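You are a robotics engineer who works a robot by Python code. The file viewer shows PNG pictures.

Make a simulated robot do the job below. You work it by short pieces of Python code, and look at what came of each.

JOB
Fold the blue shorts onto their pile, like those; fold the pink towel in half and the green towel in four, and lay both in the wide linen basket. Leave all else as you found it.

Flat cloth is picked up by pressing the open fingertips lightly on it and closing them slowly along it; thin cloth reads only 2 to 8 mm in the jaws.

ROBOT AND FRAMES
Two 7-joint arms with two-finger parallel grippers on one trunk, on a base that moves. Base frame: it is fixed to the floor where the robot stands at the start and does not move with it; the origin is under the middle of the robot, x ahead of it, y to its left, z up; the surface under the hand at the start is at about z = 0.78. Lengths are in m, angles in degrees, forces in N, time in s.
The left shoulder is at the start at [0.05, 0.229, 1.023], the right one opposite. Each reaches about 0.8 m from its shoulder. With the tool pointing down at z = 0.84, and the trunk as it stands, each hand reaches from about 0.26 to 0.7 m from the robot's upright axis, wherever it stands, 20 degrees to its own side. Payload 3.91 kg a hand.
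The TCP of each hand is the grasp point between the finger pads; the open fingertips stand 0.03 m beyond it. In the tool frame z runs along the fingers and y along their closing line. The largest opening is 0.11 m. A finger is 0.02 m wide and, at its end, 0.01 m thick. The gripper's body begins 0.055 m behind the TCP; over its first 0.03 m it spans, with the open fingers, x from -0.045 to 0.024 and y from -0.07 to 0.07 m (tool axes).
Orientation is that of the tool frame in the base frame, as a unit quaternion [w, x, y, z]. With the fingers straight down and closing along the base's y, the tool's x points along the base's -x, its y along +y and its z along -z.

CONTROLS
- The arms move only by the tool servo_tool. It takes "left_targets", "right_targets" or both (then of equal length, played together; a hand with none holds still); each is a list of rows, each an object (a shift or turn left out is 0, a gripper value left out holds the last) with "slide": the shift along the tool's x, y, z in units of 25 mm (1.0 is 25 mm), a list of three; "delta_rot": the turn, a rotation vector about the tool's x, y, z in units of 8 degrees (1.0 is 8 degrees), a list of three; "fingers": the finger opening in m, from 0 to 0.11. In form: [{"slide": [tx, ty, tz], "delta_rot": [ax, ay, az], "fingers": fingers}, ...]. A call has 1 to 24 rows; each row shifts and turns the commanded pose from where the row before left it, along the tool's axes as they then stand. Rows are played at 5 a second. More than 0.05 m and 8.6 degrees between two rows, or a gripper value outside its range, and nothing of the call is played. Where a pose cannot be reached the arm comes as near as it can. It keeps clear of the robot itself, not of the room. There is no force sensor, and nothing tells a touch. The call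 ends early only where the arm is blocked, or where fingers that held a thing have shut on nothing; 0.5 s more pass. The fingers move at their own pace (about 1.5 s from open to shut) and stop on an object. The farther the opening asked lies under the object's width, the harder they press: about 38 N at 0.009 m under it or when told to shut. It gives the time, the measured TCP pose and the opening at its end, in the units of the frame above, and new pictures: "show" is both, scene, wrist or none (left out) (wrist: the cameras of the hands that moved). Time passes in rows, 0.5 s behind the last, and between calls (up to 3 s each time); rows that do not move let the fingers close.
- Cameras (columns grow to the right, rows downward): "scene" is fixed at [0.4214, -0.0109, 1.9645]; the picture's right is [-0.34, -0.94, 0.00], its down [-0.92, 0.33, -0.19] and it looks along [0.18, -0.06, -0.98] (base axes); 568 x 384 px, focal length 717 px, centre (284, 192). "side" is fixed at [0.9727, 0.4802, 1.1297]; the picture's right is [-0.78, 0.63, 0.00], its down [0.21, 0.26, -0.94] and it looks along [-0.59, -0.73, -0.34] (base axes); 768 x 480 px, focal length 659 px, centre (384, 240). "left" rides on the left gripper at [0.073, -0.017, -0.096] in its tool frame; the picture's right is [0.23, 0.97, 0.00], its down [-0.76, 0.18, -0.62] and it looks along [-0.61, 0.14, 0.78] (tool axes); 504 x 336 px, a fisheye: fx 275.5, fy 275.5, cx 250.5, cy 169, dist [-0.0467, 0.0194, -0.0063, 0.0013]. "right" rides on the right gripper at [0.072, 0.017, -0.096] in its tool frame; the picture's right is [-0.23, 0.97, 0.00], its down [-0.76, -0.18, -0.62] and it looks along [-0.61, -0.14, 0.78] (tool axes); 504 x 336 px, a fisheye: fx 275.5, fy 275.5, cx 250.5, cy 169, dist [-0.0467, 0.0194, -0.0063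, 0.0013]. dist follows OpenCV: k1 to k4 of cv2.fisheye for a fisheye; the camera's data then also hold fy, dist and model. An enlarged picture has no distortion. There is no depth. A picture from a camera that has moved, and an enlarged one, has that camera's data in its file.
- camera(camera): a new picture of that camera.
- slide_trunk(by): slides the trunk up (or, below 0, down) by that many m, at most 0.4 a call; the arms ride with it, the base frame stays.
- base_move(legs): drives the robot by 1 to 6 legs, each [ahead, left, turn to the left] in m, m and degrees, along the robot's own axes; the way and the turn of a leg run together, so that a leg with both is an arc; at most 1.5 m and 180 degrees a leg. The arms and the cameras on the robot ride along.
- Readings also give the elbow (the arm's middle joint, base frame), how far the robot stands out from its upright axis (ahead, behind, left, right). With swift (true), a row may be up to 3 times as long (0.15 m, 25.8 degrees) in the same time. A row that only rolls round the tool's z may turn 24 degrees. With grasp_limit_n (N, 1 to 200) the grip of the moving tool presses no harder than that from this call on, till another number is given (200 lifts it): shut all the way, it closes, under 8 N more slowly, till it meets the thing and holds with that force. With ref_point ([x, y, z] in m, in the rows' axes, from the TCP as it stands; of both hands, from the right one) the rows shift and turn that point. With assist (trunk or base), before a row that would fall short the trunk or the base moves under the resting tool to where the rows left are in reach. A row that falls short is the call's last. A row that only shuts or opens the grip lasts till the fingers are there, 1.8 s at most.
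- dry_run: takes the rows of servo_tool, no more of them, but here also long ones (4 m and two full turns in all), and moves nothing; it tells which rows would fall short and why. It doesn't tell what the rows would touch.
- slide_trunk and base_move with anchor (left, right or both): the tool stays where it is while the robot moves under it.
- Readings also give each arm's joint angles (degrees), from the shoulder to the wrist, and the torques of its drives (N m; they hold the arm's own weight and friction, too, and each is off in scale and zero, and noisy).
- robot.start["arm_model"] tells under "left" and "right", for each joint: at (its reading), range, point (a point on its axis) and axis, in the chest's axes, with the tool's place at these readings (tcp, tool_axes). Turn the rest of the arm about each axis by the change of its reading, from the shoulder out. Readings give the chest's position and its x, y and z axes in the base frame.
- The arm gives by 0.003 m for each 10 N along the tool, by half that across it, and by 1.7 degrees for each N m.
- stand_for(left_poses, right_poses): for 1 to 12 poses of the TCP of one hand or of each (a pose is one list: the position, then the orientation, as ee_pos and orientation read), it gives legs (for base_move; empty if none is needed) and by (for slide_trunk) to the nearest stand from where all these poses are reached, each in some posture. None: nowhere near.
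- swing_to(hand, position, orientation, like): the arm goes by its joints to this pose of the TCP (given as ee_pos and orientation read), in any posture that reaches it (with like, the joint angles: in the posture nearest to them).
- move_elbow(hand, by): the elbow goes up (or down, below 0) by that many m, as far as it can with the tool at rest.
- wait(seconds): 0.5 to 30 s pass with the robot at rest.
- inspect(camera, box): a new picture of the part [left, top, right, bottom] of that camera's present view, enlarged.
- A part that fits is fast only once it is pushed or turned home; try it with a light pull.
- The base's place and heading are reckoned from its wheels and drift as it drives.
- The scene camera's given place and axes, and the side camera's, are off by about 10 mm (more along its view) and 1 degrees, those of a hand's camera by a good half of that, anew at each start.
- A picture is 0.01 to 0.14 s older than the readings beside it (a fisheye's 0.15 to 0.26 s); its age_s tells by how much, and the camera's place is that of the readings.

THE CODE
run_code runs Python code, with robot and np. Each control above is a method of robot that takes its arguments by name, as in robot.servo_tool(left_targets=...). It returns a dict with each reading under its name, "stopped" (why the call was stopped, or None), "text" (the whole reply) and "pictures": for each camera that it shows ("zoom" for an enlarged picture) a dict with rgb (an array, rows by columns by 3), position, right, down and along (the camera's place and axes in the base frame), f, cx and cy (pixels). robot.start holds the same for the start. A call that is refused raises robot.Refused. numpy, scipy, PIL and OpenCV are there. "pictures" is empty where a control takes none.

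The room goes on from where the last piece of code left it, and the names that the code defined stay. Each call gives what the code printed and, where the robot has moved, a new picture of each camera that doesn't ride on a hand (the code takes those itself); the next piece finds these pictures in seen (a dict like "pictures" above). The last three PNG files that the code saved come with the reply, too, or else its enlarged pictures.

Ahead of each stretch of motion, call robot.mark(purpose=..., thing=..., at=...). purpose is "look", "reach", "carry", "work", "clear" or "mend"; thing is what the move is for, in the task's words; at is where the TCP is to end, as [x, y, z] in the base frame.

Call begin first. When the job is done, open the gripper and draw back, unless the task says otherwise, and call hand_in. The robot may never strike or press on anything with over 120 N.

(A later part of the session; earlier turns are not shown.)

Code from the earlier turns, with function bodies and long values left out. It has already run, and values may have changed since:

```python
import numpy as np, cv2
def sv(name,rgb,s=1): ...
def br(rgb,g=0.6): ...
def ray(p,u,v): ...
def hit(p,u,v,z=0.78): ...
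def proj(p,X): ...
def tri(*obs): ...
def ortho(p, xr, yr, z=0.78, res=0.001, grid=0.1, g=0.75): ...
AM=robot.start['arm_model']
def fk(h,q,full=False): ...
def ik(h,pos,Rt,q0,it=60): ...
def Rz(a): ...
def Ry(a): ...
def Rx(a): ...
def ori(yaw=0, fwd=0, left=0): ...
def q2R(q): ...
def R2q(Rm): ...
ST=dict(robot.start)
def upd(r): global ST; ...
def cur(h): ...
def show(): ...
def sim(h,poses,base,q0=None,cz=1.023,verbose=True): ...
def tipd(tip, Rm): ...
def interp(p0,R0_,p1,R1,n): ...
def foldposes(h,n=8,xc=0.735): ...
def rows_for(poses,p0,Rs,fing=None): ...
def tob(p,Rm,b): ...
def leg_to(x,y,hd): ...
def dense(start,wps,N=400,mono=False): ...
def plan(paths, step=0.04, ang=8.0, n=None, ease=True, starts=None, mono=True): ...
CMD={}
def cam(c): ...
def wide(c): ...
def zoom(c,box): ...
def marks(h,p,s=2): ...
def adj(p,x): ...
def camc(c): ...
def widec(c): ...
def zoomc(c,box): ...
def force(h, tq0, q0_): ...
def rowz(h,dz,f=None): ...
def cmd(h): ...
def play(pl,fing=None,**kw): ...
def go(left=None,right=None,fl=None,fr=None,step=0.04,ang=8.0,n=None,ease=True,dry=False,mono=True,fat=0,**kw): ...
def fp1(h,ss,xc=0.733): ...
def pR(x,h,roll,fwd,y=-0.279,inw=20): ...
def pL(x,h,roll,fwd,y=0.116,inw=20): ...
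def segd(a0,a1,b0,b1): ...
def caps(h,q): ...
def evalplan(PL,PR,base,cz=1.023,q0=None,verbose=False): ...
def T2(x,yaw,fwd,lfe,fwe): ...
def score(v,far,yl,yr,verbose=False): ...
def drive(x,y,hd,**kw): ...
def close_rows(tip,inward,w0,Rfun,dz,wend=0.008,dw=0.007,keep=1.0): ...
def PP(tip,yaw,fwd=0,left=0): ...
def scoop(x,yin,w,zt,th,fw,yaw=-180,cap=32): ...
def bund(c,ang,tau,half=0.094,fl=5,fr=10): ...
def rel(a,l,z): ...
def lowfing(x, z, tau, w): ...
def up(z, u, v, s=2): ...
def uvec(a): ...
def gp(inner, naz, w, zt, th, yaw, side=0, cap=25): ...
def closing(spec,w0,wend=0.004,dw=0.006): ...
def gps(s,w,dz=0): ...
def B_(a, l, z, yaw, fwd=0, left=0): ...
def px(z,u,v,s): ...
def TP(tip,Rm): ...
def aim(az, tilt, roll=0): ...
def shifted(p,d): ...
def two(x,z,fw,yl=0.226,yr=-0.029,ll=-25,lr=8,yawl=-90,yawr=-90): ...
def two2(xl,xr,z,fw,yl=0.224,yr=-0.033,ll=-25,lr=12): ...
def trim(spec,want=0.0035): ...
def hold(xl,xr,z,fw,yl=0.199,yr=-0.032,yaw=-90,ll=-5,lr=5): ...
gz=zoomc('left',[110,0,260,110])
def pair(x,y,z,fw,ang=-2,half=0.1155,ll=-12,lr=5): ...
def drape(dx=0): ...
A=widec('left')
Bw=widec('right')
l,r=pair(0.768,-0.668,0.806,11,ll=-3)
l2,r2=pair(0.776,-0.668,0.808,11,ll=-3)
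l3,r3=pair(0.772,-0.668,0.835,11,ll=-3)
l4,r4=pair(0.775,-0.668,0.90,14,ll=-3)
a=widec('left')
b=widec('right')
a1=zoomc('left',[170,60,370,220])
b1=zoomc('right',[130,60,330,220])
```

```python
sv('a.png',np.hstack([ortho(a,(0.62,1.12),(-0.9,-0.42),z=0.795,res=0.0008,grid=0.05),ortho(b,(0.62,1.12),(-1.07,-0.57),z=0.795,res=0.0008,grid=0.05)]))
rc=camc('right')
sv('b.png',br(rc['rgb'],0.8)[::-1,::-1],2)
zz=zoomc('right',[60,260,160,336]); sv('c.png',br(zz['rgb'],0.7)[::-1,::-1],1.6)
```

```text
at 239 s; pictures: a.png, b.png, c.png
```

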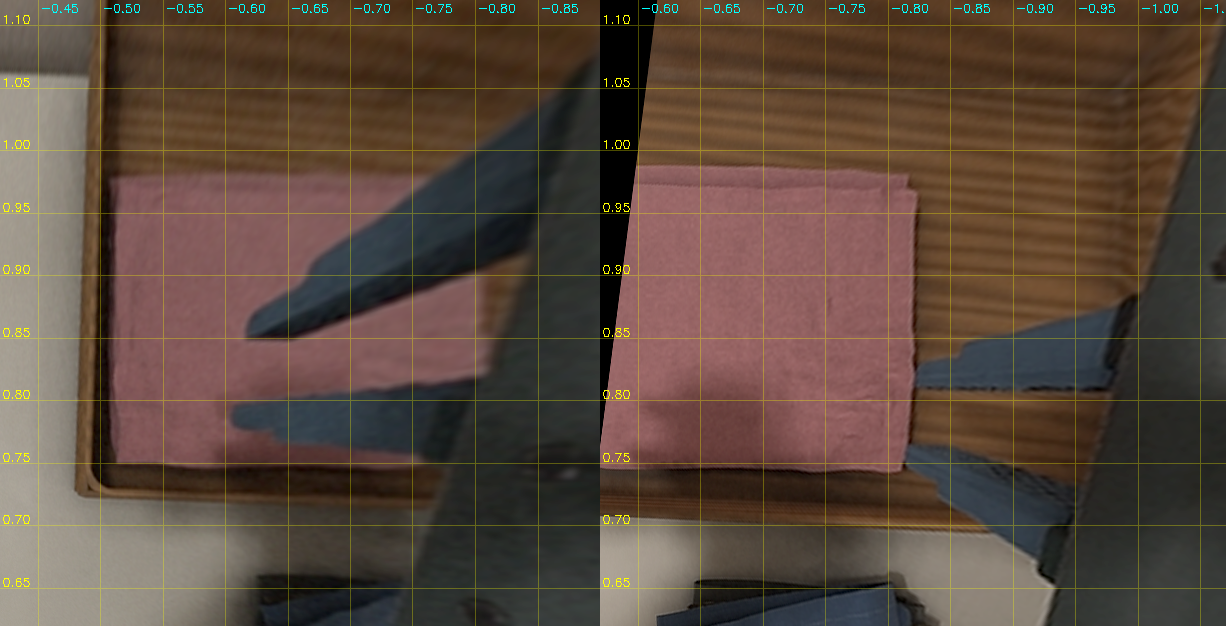

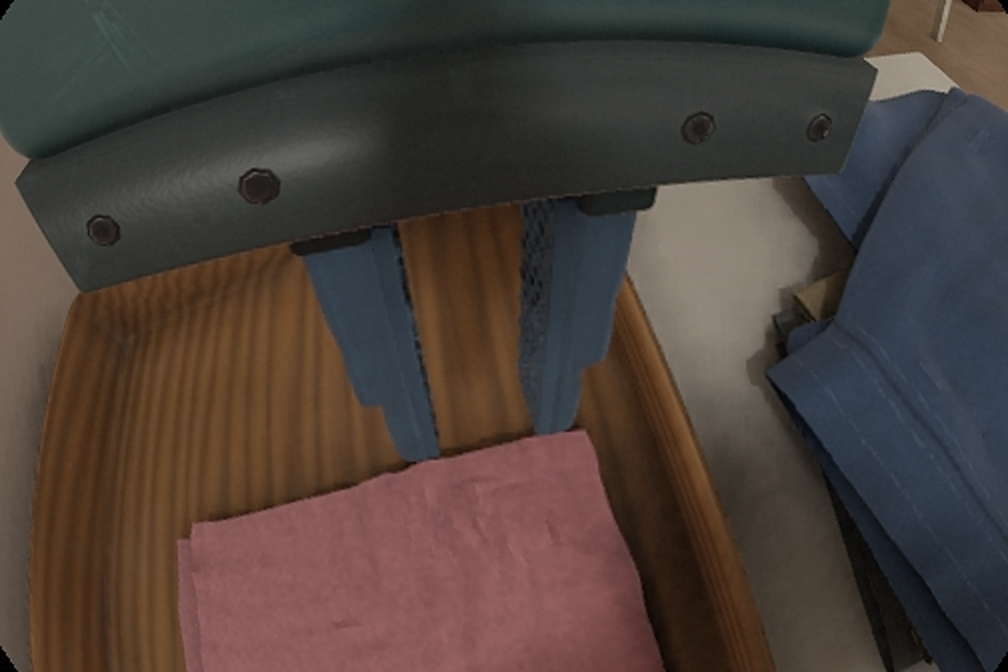

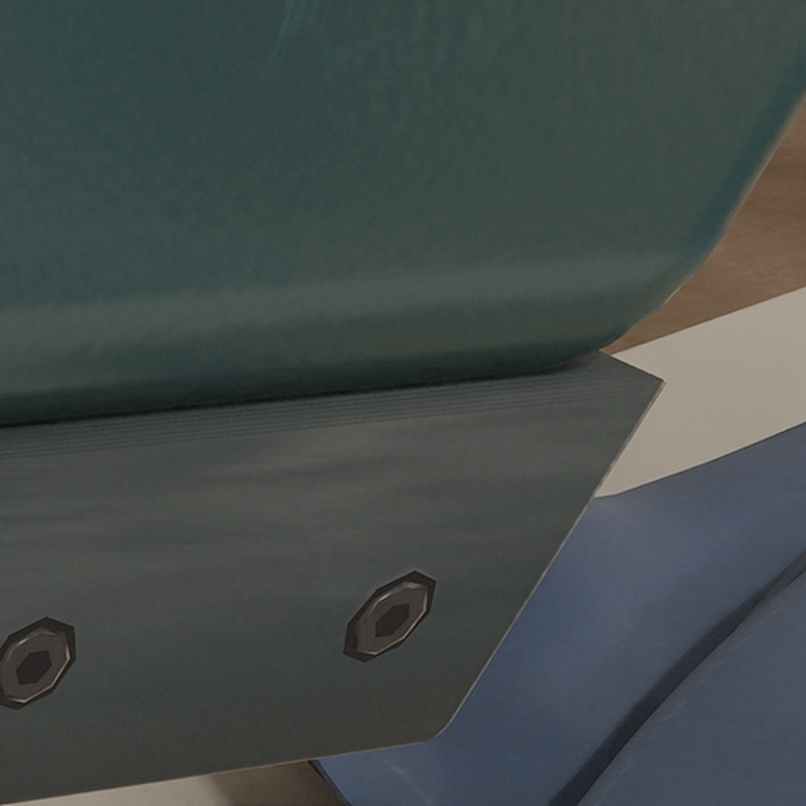

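```python
zz=zoomc('right',[0,250,250,336]); sv('a.png',br(zz['rgb'],0.7)[::-1,::-1],2)
im=br(b['rgb'],0.7)[::-1,::-1]; sv('b.png',im[0:110,340:504],6)
zs=zoom('side',[280,60,430,160]); sv('c.png',br(zs['rgb'],0.8),1.3)
```

```text
at 239 s; pictures: a.png, b.png, c.png
```

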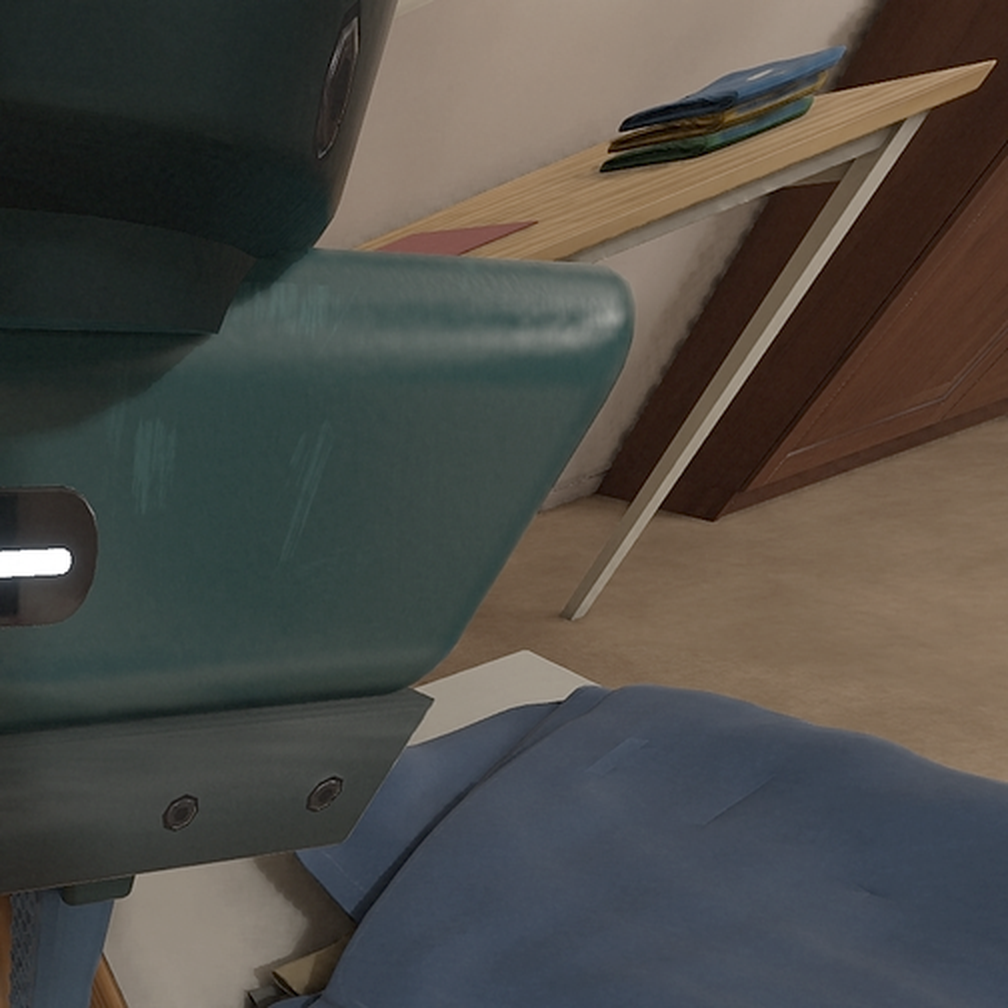

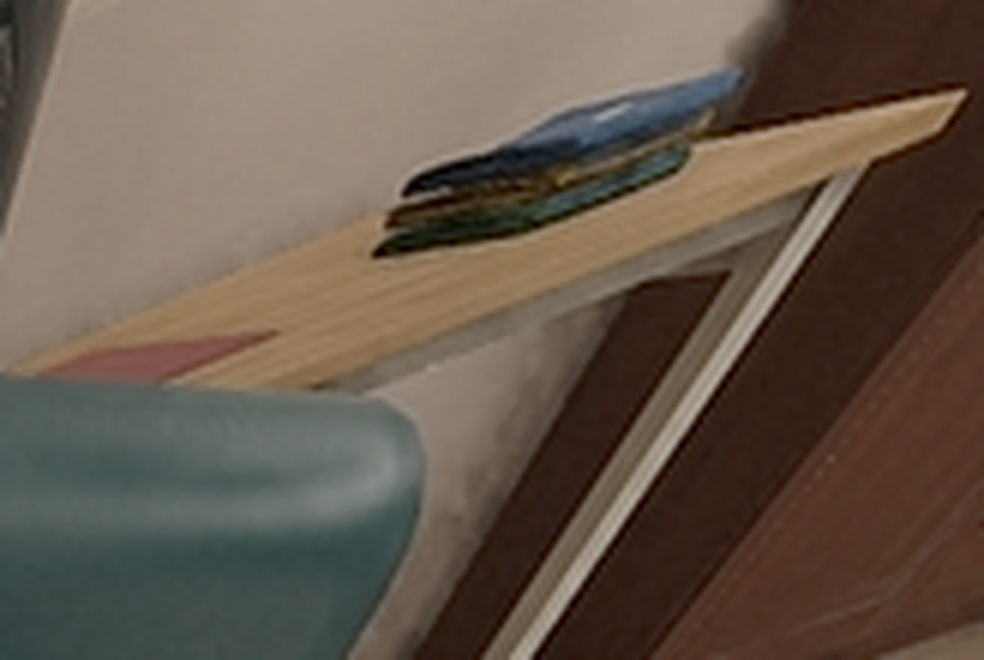

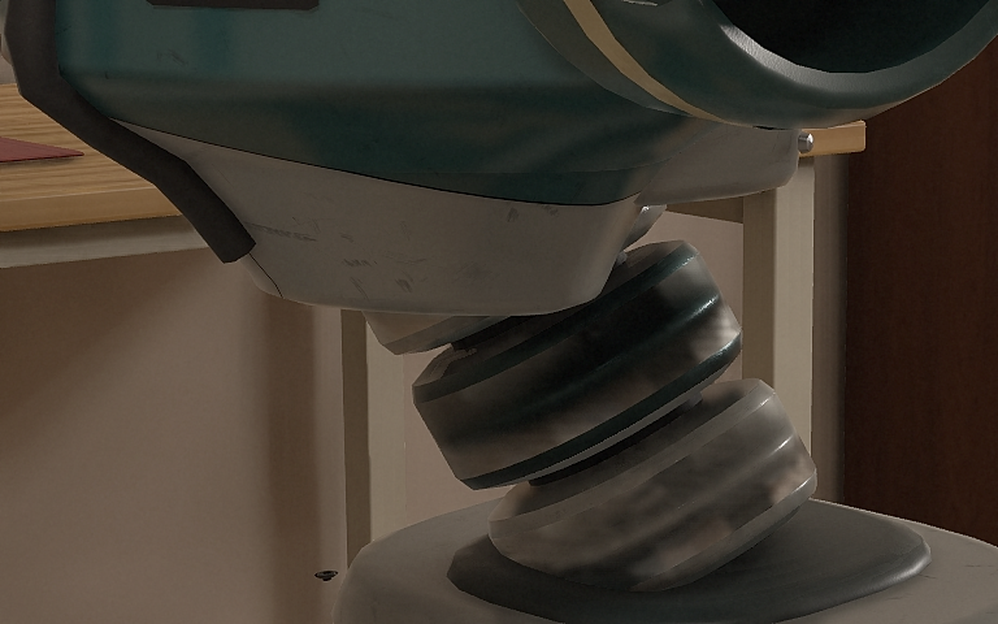

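```python
def ispic(v): return isinstance(v,dict) and 'rgb' in v and 'position' in v
for k,v in list(globals().items()):
    if ispic(v) and v['position'][1]>1.0: print(k,np.round(v['position'],3),np.round(v['along'],2),v['rgb'].shape,round(v['f']))
    elif isinstance(v,dict) and not k.startswith('_'):
        for k2,v2 in v.items():
            if ispic(v2) and v2['position'][1]>1.0: print(k,k2,np.round(v2['position'],3),np.round(v2['along'],2),v2['rgb'].shape,round(v2['f']))
    elif isinstance(v,(list,tuple)):
        for k2,v2 in enumerate(v):
            if ispic(v2) and v2['position'][1]>1.0: print(k,k2,np.round(v2['position'],3),np.round(v2['along'],2),v2['rgb'].shape,round(v2['f']))
import os; print(os.listdir('.'))
print(AM['left']['range'],AM['right']['range'])
```

```text
rz [0.505 1.89  1.265] [ 0.3  -0.54 -0.78] (504, 504, 3) 752
gz [0.48  2.148 1.239] [ 0.51 -0.67 -0.54] (504, 504, 3) 698
gz2 [0.505 1.89  1.265] [ 0.3  -0.54 -0.78] (504, 504, 3) 404
['now.json', '.link', '.new', 'a.png', '.mark', 'c.png', 'scene.png', '.shown', 'printed.txt', 'left.png', 'pics', 'b.png', 'right.png']
[[-66.0, 170.0], [-23.0, 147.0], [-147.0, 147.0], [2.0, 144.0], [-164.0, 164.0], [-115.0, 115.0], [-172.0, 172.0]] [[-66.0, 170.0], [-23.0, 147.0], [-147.0, 147.0], [2.0, 144.0], [-164.0, 164.0], [-115.0, 115.0], [-172.0, 172.0]]
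at 239 s; pictures: none, as the robot has not moved
```

```python
sv('a.png',br(gz['rgb'],0.7)[::-1,::-1],2)
sv('b.png',ortho(gz,(0.4,0.95),(1.7,2.25),z=0.768,res=0.0006,grid=0.05))
print(os.listdir('pics')[:20],len(os.listdir('pics')))
```

```text
['011_zoom.png', '106_zoom.png', '001_scene.png', '272_zoom.png', '176_zoom.json', '050_zoom.json', '277_zoom.json', '162_left.png', '107_side.json', '316_zoom.json', '075_zoom.png', '021_zoom.png', '212_zoom.png', '106_zoom.json', '197_scene.json', '196_side.json', '199_zoom.png', '032_left.json', '180_left.json', '210_scene.png'] 570
at 239 s; pictures: a.png, b.png
```

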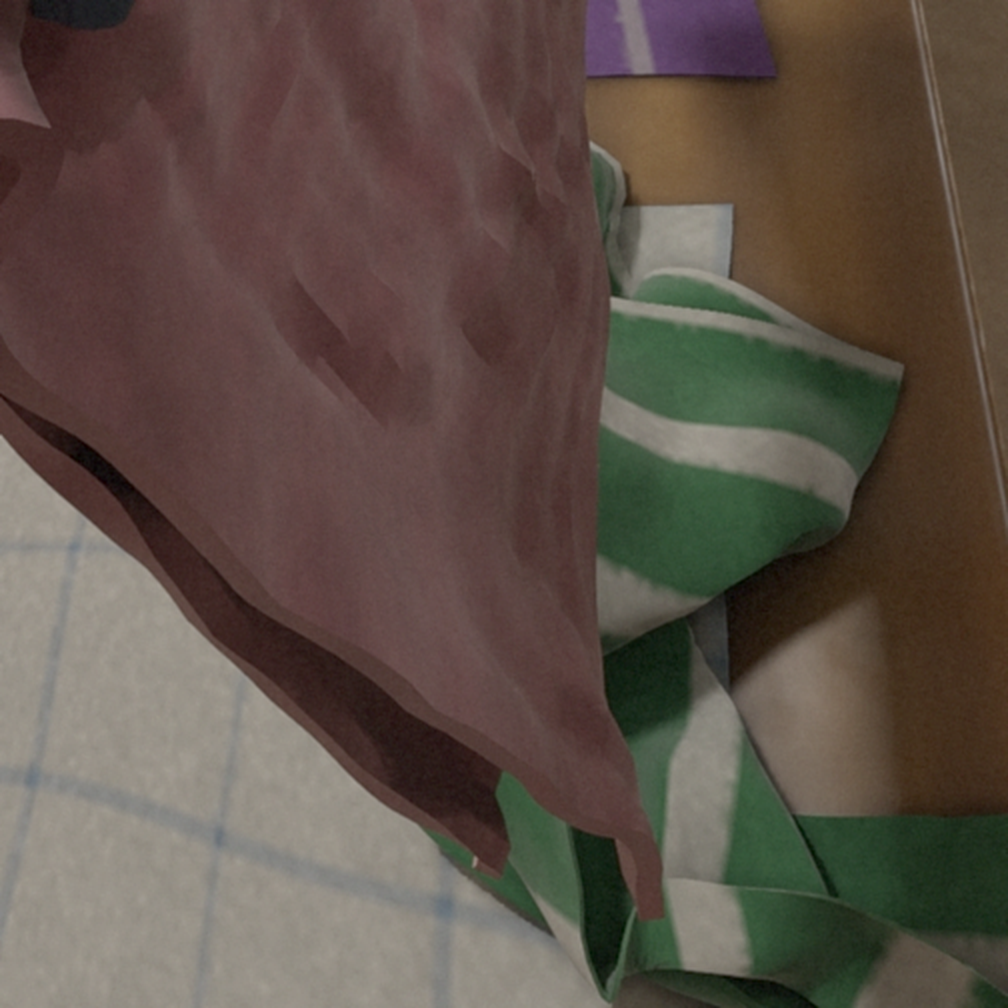

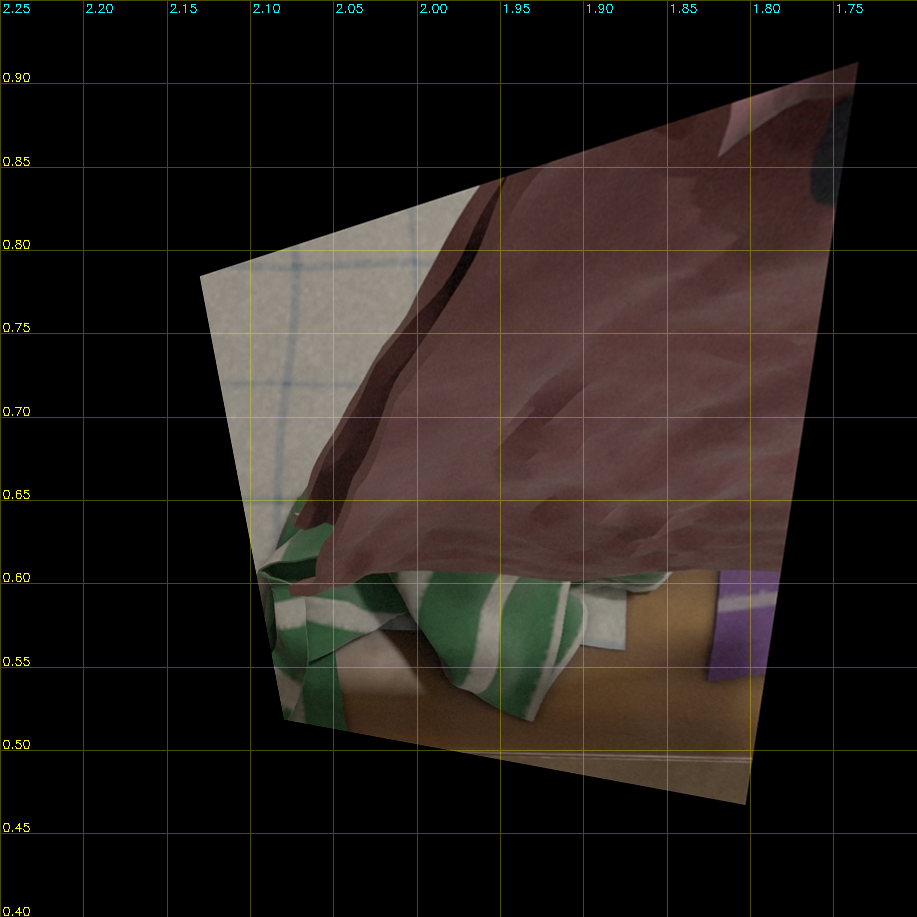

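```python
L1=B_(0.57,0.10,0.98,-60,10); L2=B_(0.49,0.15,1.02,0,0)
R1=B_(0.56,-0.17,0.98,-60,10); R2=B_(0.49,-0.15,1.02,0,0)
sim('left',[L1,L2],ST['robot x, y, heading'],cz=1.098); sim('right',[R1,R2],ST['robot x, y, heading'],cz=1.098)
ok=go([L1,L2],[R1,R2],dry=True,ang=8.4)
if ok:
    robot.mark(purpose='clear',thing='pink towel',at=L2[0].round(3).tolist())
    go([L1,L2],[R1,R2],fl=0.04,fr=0.04,ang=8.2,mono=False)
    show()
```

```text
left 0 [ 0.714 -0.533  1.01 ] [102.  22. -91.  75.  92. -90.  -7.] err 0.000 0.0 elb [ 0.49 -0.3   1.16]
left 1 [ 0.64  -0.481  1.05 ] [111.  33. -95.  87. 108. -97.  55.] err 0.000 0.0 elb [ 0.46 -0.24  1.2 ]
right 0 [ 0.696 -0.803  1.01 ] [ 110.   33. -102.   82.  -81.   84.  -72.] err 0.000 0.0 elb [ 0.44 -1.01  1.19]
right 1 [ 0.632 -0.781  1.05 ] [ 114.   33.  -99.   87.  -70.   95. -126.] err 0.000 0.0 elb [ 0.44 -1.01  1.21]
13 rows: every row is in reach
left 13 rows; off [-0.5  0.7 -0.4] mm 0.4 deg; w 0.04
right 13 rows; off [-1.  -0.3  0. ] mm 0.4 deg; w 0.0395
left [ 0.6399 -0.4801  1.0496] z [-0. -0. -1.] x [-1.    0.02  0.  ] w 0.04 q [104.8, 33.6, -85.6, 87.3, 102.1, -102.9, 55.9] tq [11.74, -0.66, 5.07, -1.21, 0.06, -0.16, 0.02]
right [ 0.631 -0.781  1.05 ] z [-0. -0. -1.] x [-1.    0.02 -0.  ] w 0.0395 q [116.0, 31.7, -101.8, 86.8, -68.4, 93.7, -127.0] tq [14.43, -1.0, 7.45, -2.59, -0.08, -0.1, 0.02]
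base [0.1464, -0.6171, -1.6] chest [0.1449, -0.6196, 1.098] out [0.54, 0.3, 0.45, 0.44] t 241.9 stopped None
at 242 s; pictures: scene, side
```

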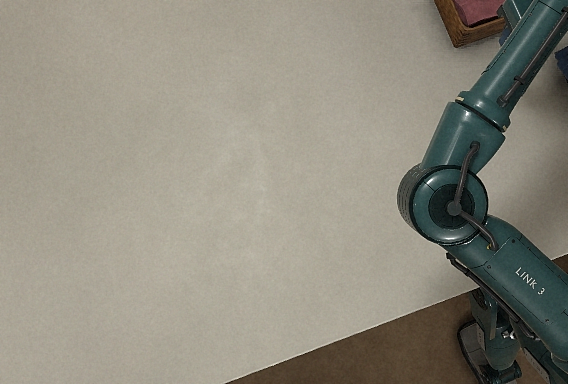

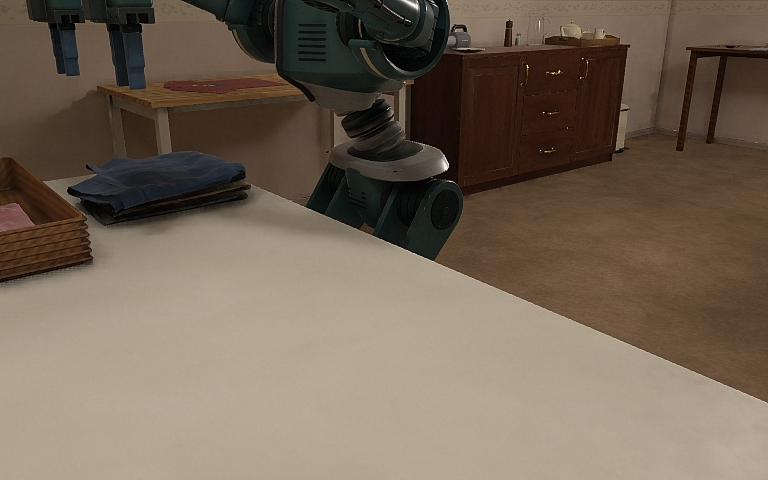

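```python
REF_L=widec('left');REF_R=widec('right');REF_Lc=camc('left');REF_Rc=camc('right')
sv('a.png',np.hstack([br(REF_Lc['rgb'],0.8)[::-1,::-1],br(REF_Rc['rgb'],0.8)[::-1,::-1]]),1.4)
sv('b.png',ortho(REF_R,(0.28,1.12),(-1.1,-0.4),z=0.833,res=0.001,grid=0.05))
```

```text
at 242 s; pictures: a.png, b.png
```

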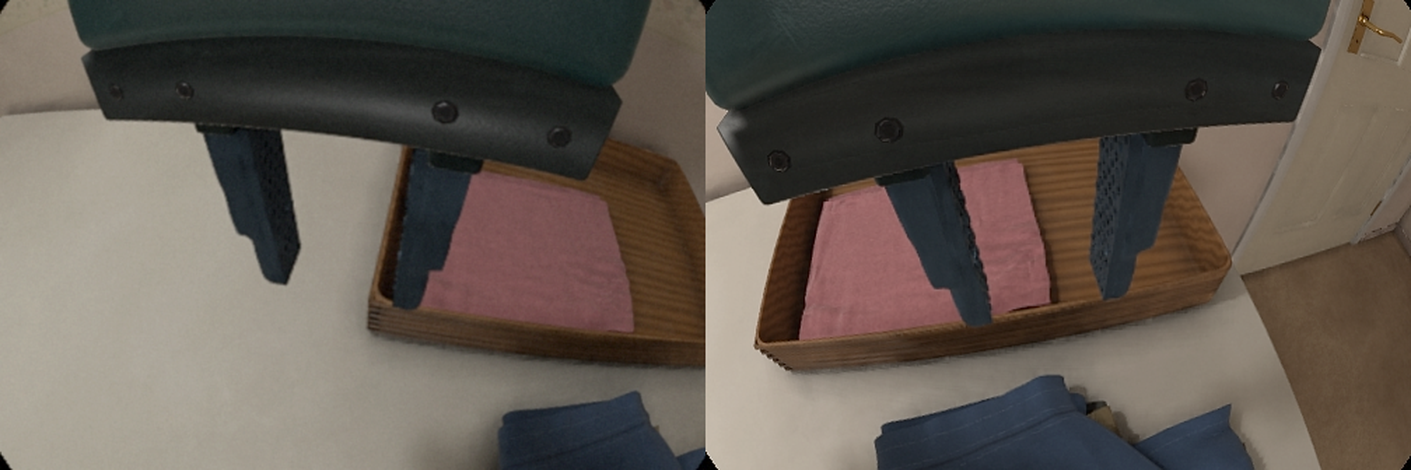

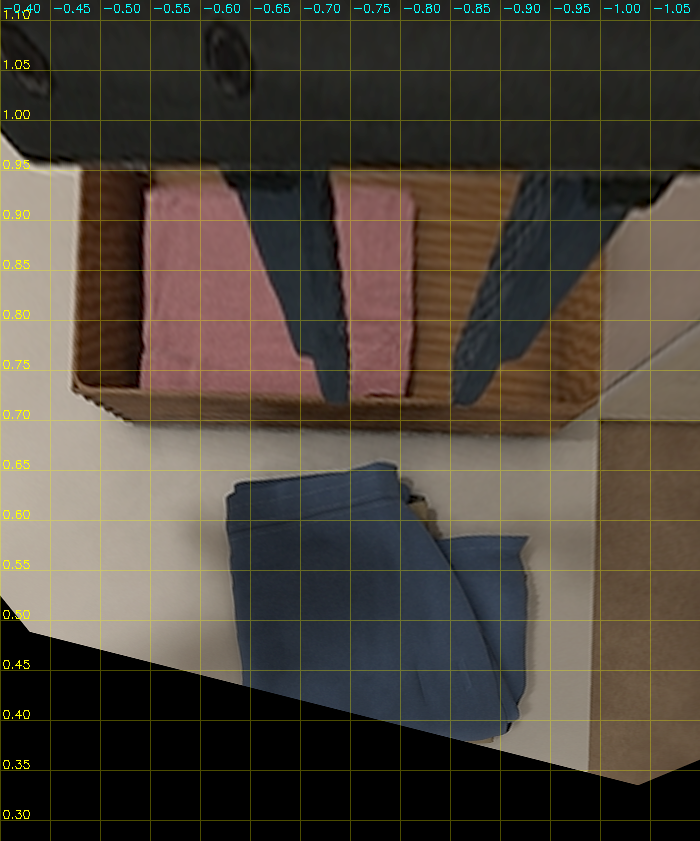

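```python
robot.mark(purpose='reach',thing='green towel',at=[0.53,2.04,1.05])
bx,by,bh=ST['robot x, y, heading']
leg1=leg_to(0.0,0.45,0)
r=upd(robot.base_move(legs=[leg1,[0.03,1.45,0]])); CMD.clear()
print(r['stopped']); show()
GL=widec('left');GR=widec('right');GLc=camc('left');GRc=camc('right')
sv('a.png',np.hstack([br(GL['rgb'],0.8)[::-1,::-1],br(GR['rgb'],0.8)[::-1,::-1]]),1.4)
sv('b.png',ortho(GL,(0.3,0.9),(1.65,2.3),z=0.768,res=0.0008,grid=0.05))
sv('c.png',ortho(GR,(0.3,0.9),(1.65,2.3),z=0.768,res=0.0008,grid=0.05))
```

```text
None
left [0.5747 2.005  1.0496] z [-0. -0. -1.] x [-1.    0.03  0.  ] w 0.04 q [104.7, 33.6, -85.6, 87.2, 102.1, -102.9, 55.8] tq [12.19, -0.57, 5.02, -1.04, 0.01, -0.14, 0.07]
right [0.5633 1.7046 1.0496] z [-0. -0. -1.] x [-1.    0.03 -0.  ] w 0.0395 q [115.9, 31.7, -101.8, 86.7, -68.4, 93.6, -127.0] tq [15.1, -1.1, 7.27, -2.55, 0.0, 0.0, 0.05]
base [0.0767, 1.8695, -2.5] chest [0.0778, 1.8701, 1.0981] out [0.54, 0.3, 0.45, 0.44] t 263.6 stopped None
at 264 s; pictures: scene, side, a.png, b.png, c.png
```

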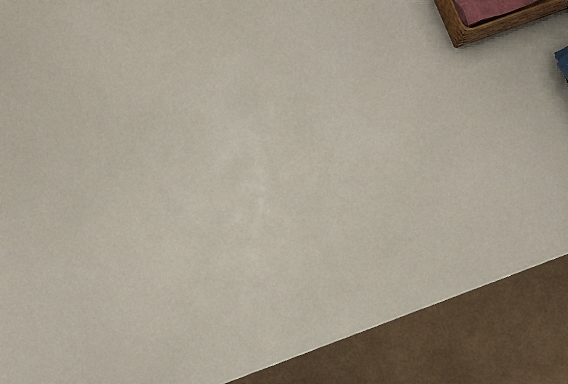

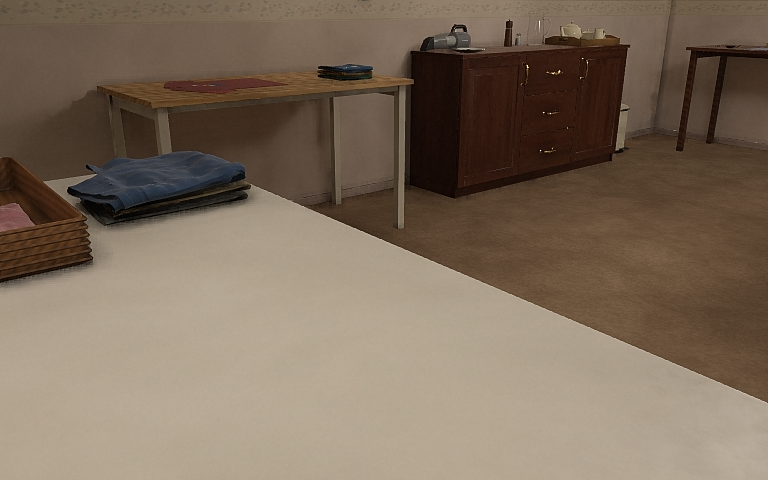

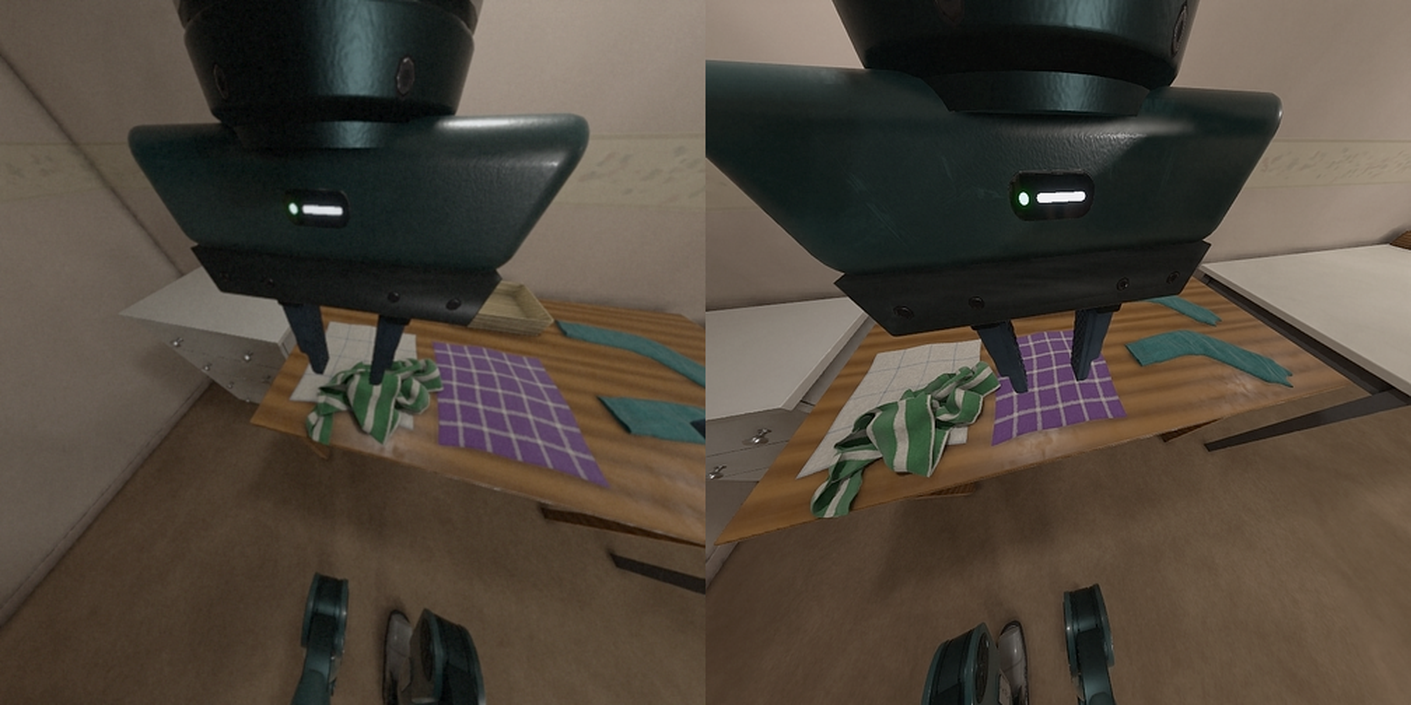

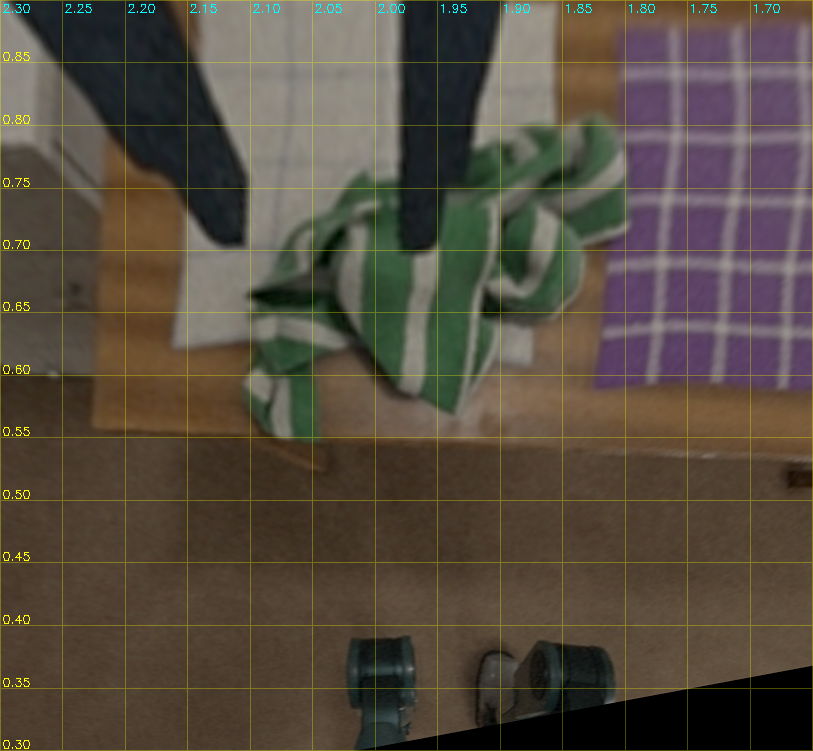

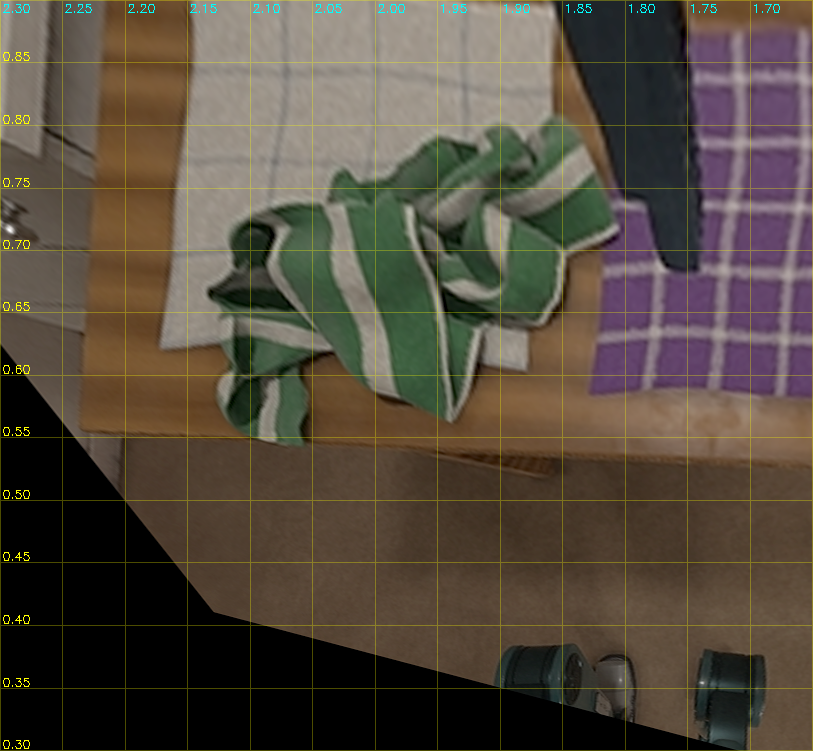

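```python
def zat(c,X,half):
    p=camc(c); u,v=proj(p,X); 
    u0,v0,u1,v1=max(0,u-half),max(0,v-half),min(504,u+half),min(336,v+half)
    return zoomc(c,[u0,v0,u1,v1])
Z1=zat('left',[0.64,1.98,0.78],85); Z2=zat('right',[0.66,1.96,0.78],70)
sv('a.png',br(Z1['rgb'],0.7)[::-1,::-1],2); sv('b.png',br(Z2['rgb'],0.7)[::-1,::-1],2)
print(proj(camc('left'),[0.56,2.07,0.768]),proj(camc('right'),[0.56,2.07,0.768]))
Z3=zat('left',[0.60,2.06,0.77],42);Z4=zat('right',[0.60,2.06,0.77],38)
sv('c.png',np.hstack([br(Z3['rgb'],0.7)[::-1,::-1],br(Z4['rgb'],0.7)[::-1,::-1]]),1.5)
```

```text
[301.90519392  42.28108018] [470.05534842  13.08004337]
at 264 s; pictures: a.png, b.png, c.png
```

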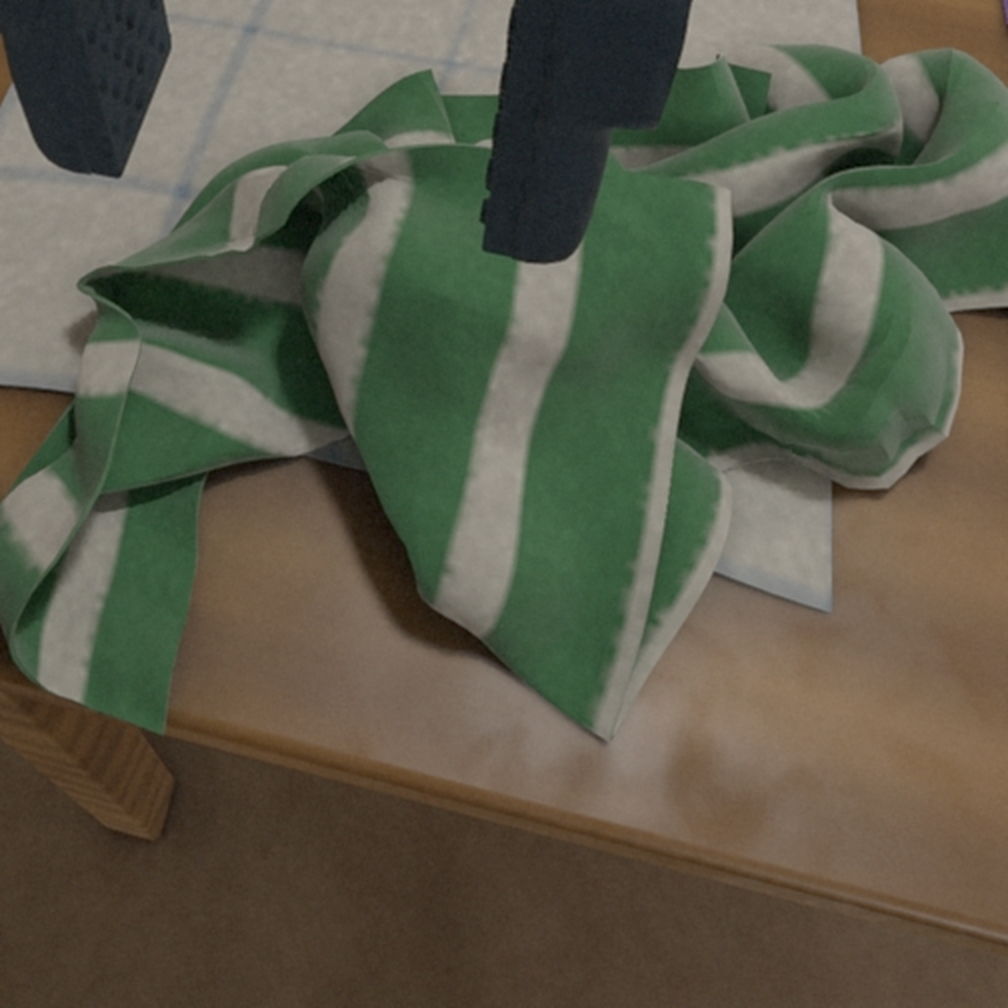

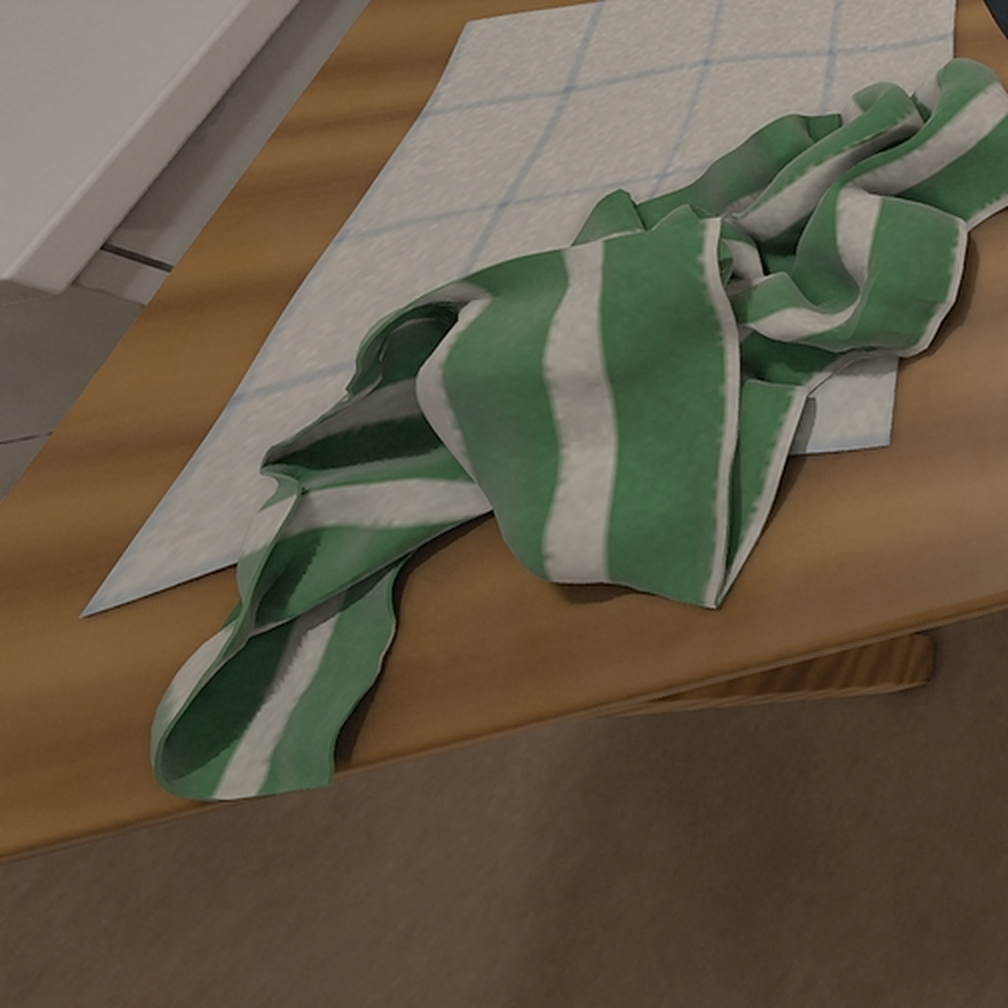

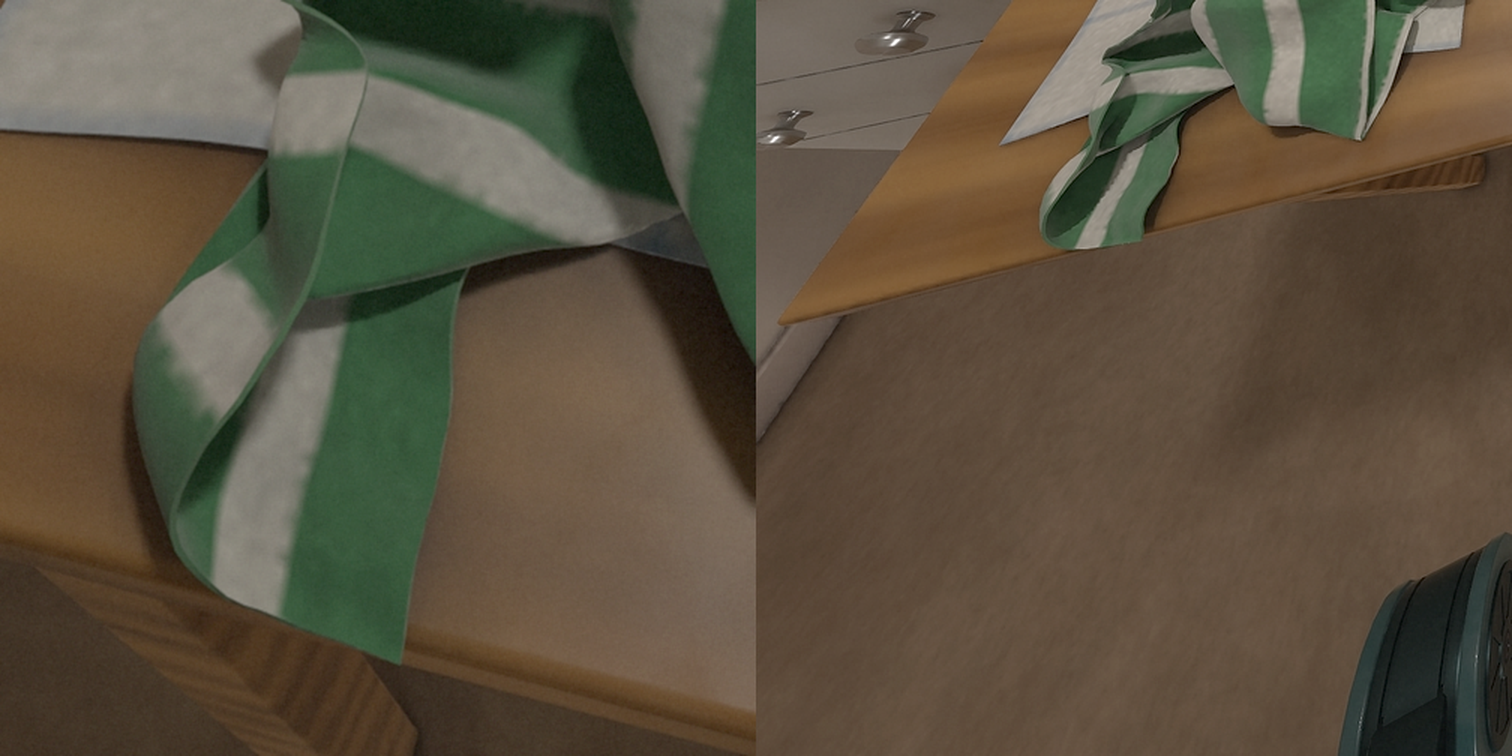

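```python
Z5=zat('left',[0.75,1.86,0.78],42);Z6=zat('right',[0.75,1.86,0.78],42)
sv('a.png',br(Z5['rgb'],0.7)[::-1,::-1],2); sv('b.png',br(Z6['rgb'],0.7)[::-1,::-1],2)
for nm,u1,u2 in [('A1',(165,733),(332,787)),('A2',(769,73),(840,114)),('fold tip',(606,741),(718,608)),('white corner',(832,610),(891,444)),('top',(722,188),(718,220)),('peak',(80,287),(262,465)),('bump',(430,70),(622,190)),('Aedge',(205,478),(410,560))]:
    print(nm,tri(up(Z1,*u1),up(Z2,*u2)))
```

```text
A1 (array([0.5432, 2.0424, 0.7834]), array([0.0021, 0.0021]))
A2 (array([0.7581, 1.8998, 0.8046]), array([0.0004, 0.0004]))
fold tip (array([0.5634, 1.9346, 0.7743]), array([0.0018, 0.0018]))
white corner (array([0.6057, 1.877 , 0.7721]), array([0.002, 0.002]))
top (array([0.6885, 1.9221, 0.8416]), array([0.0009, 0.0009]))
peak (array([0.647 , 2.0936, 0.8047]), array([0.0007, 0.0007]))
bump (array([0.7512, 2.0078, 0.7882]), array([0., 0.]))
Aedge (array([0.6076, 2.0492, 0.7793]), array([0.0007, 0.0007]))
at 264 s; pictures: a.png, b.png
```

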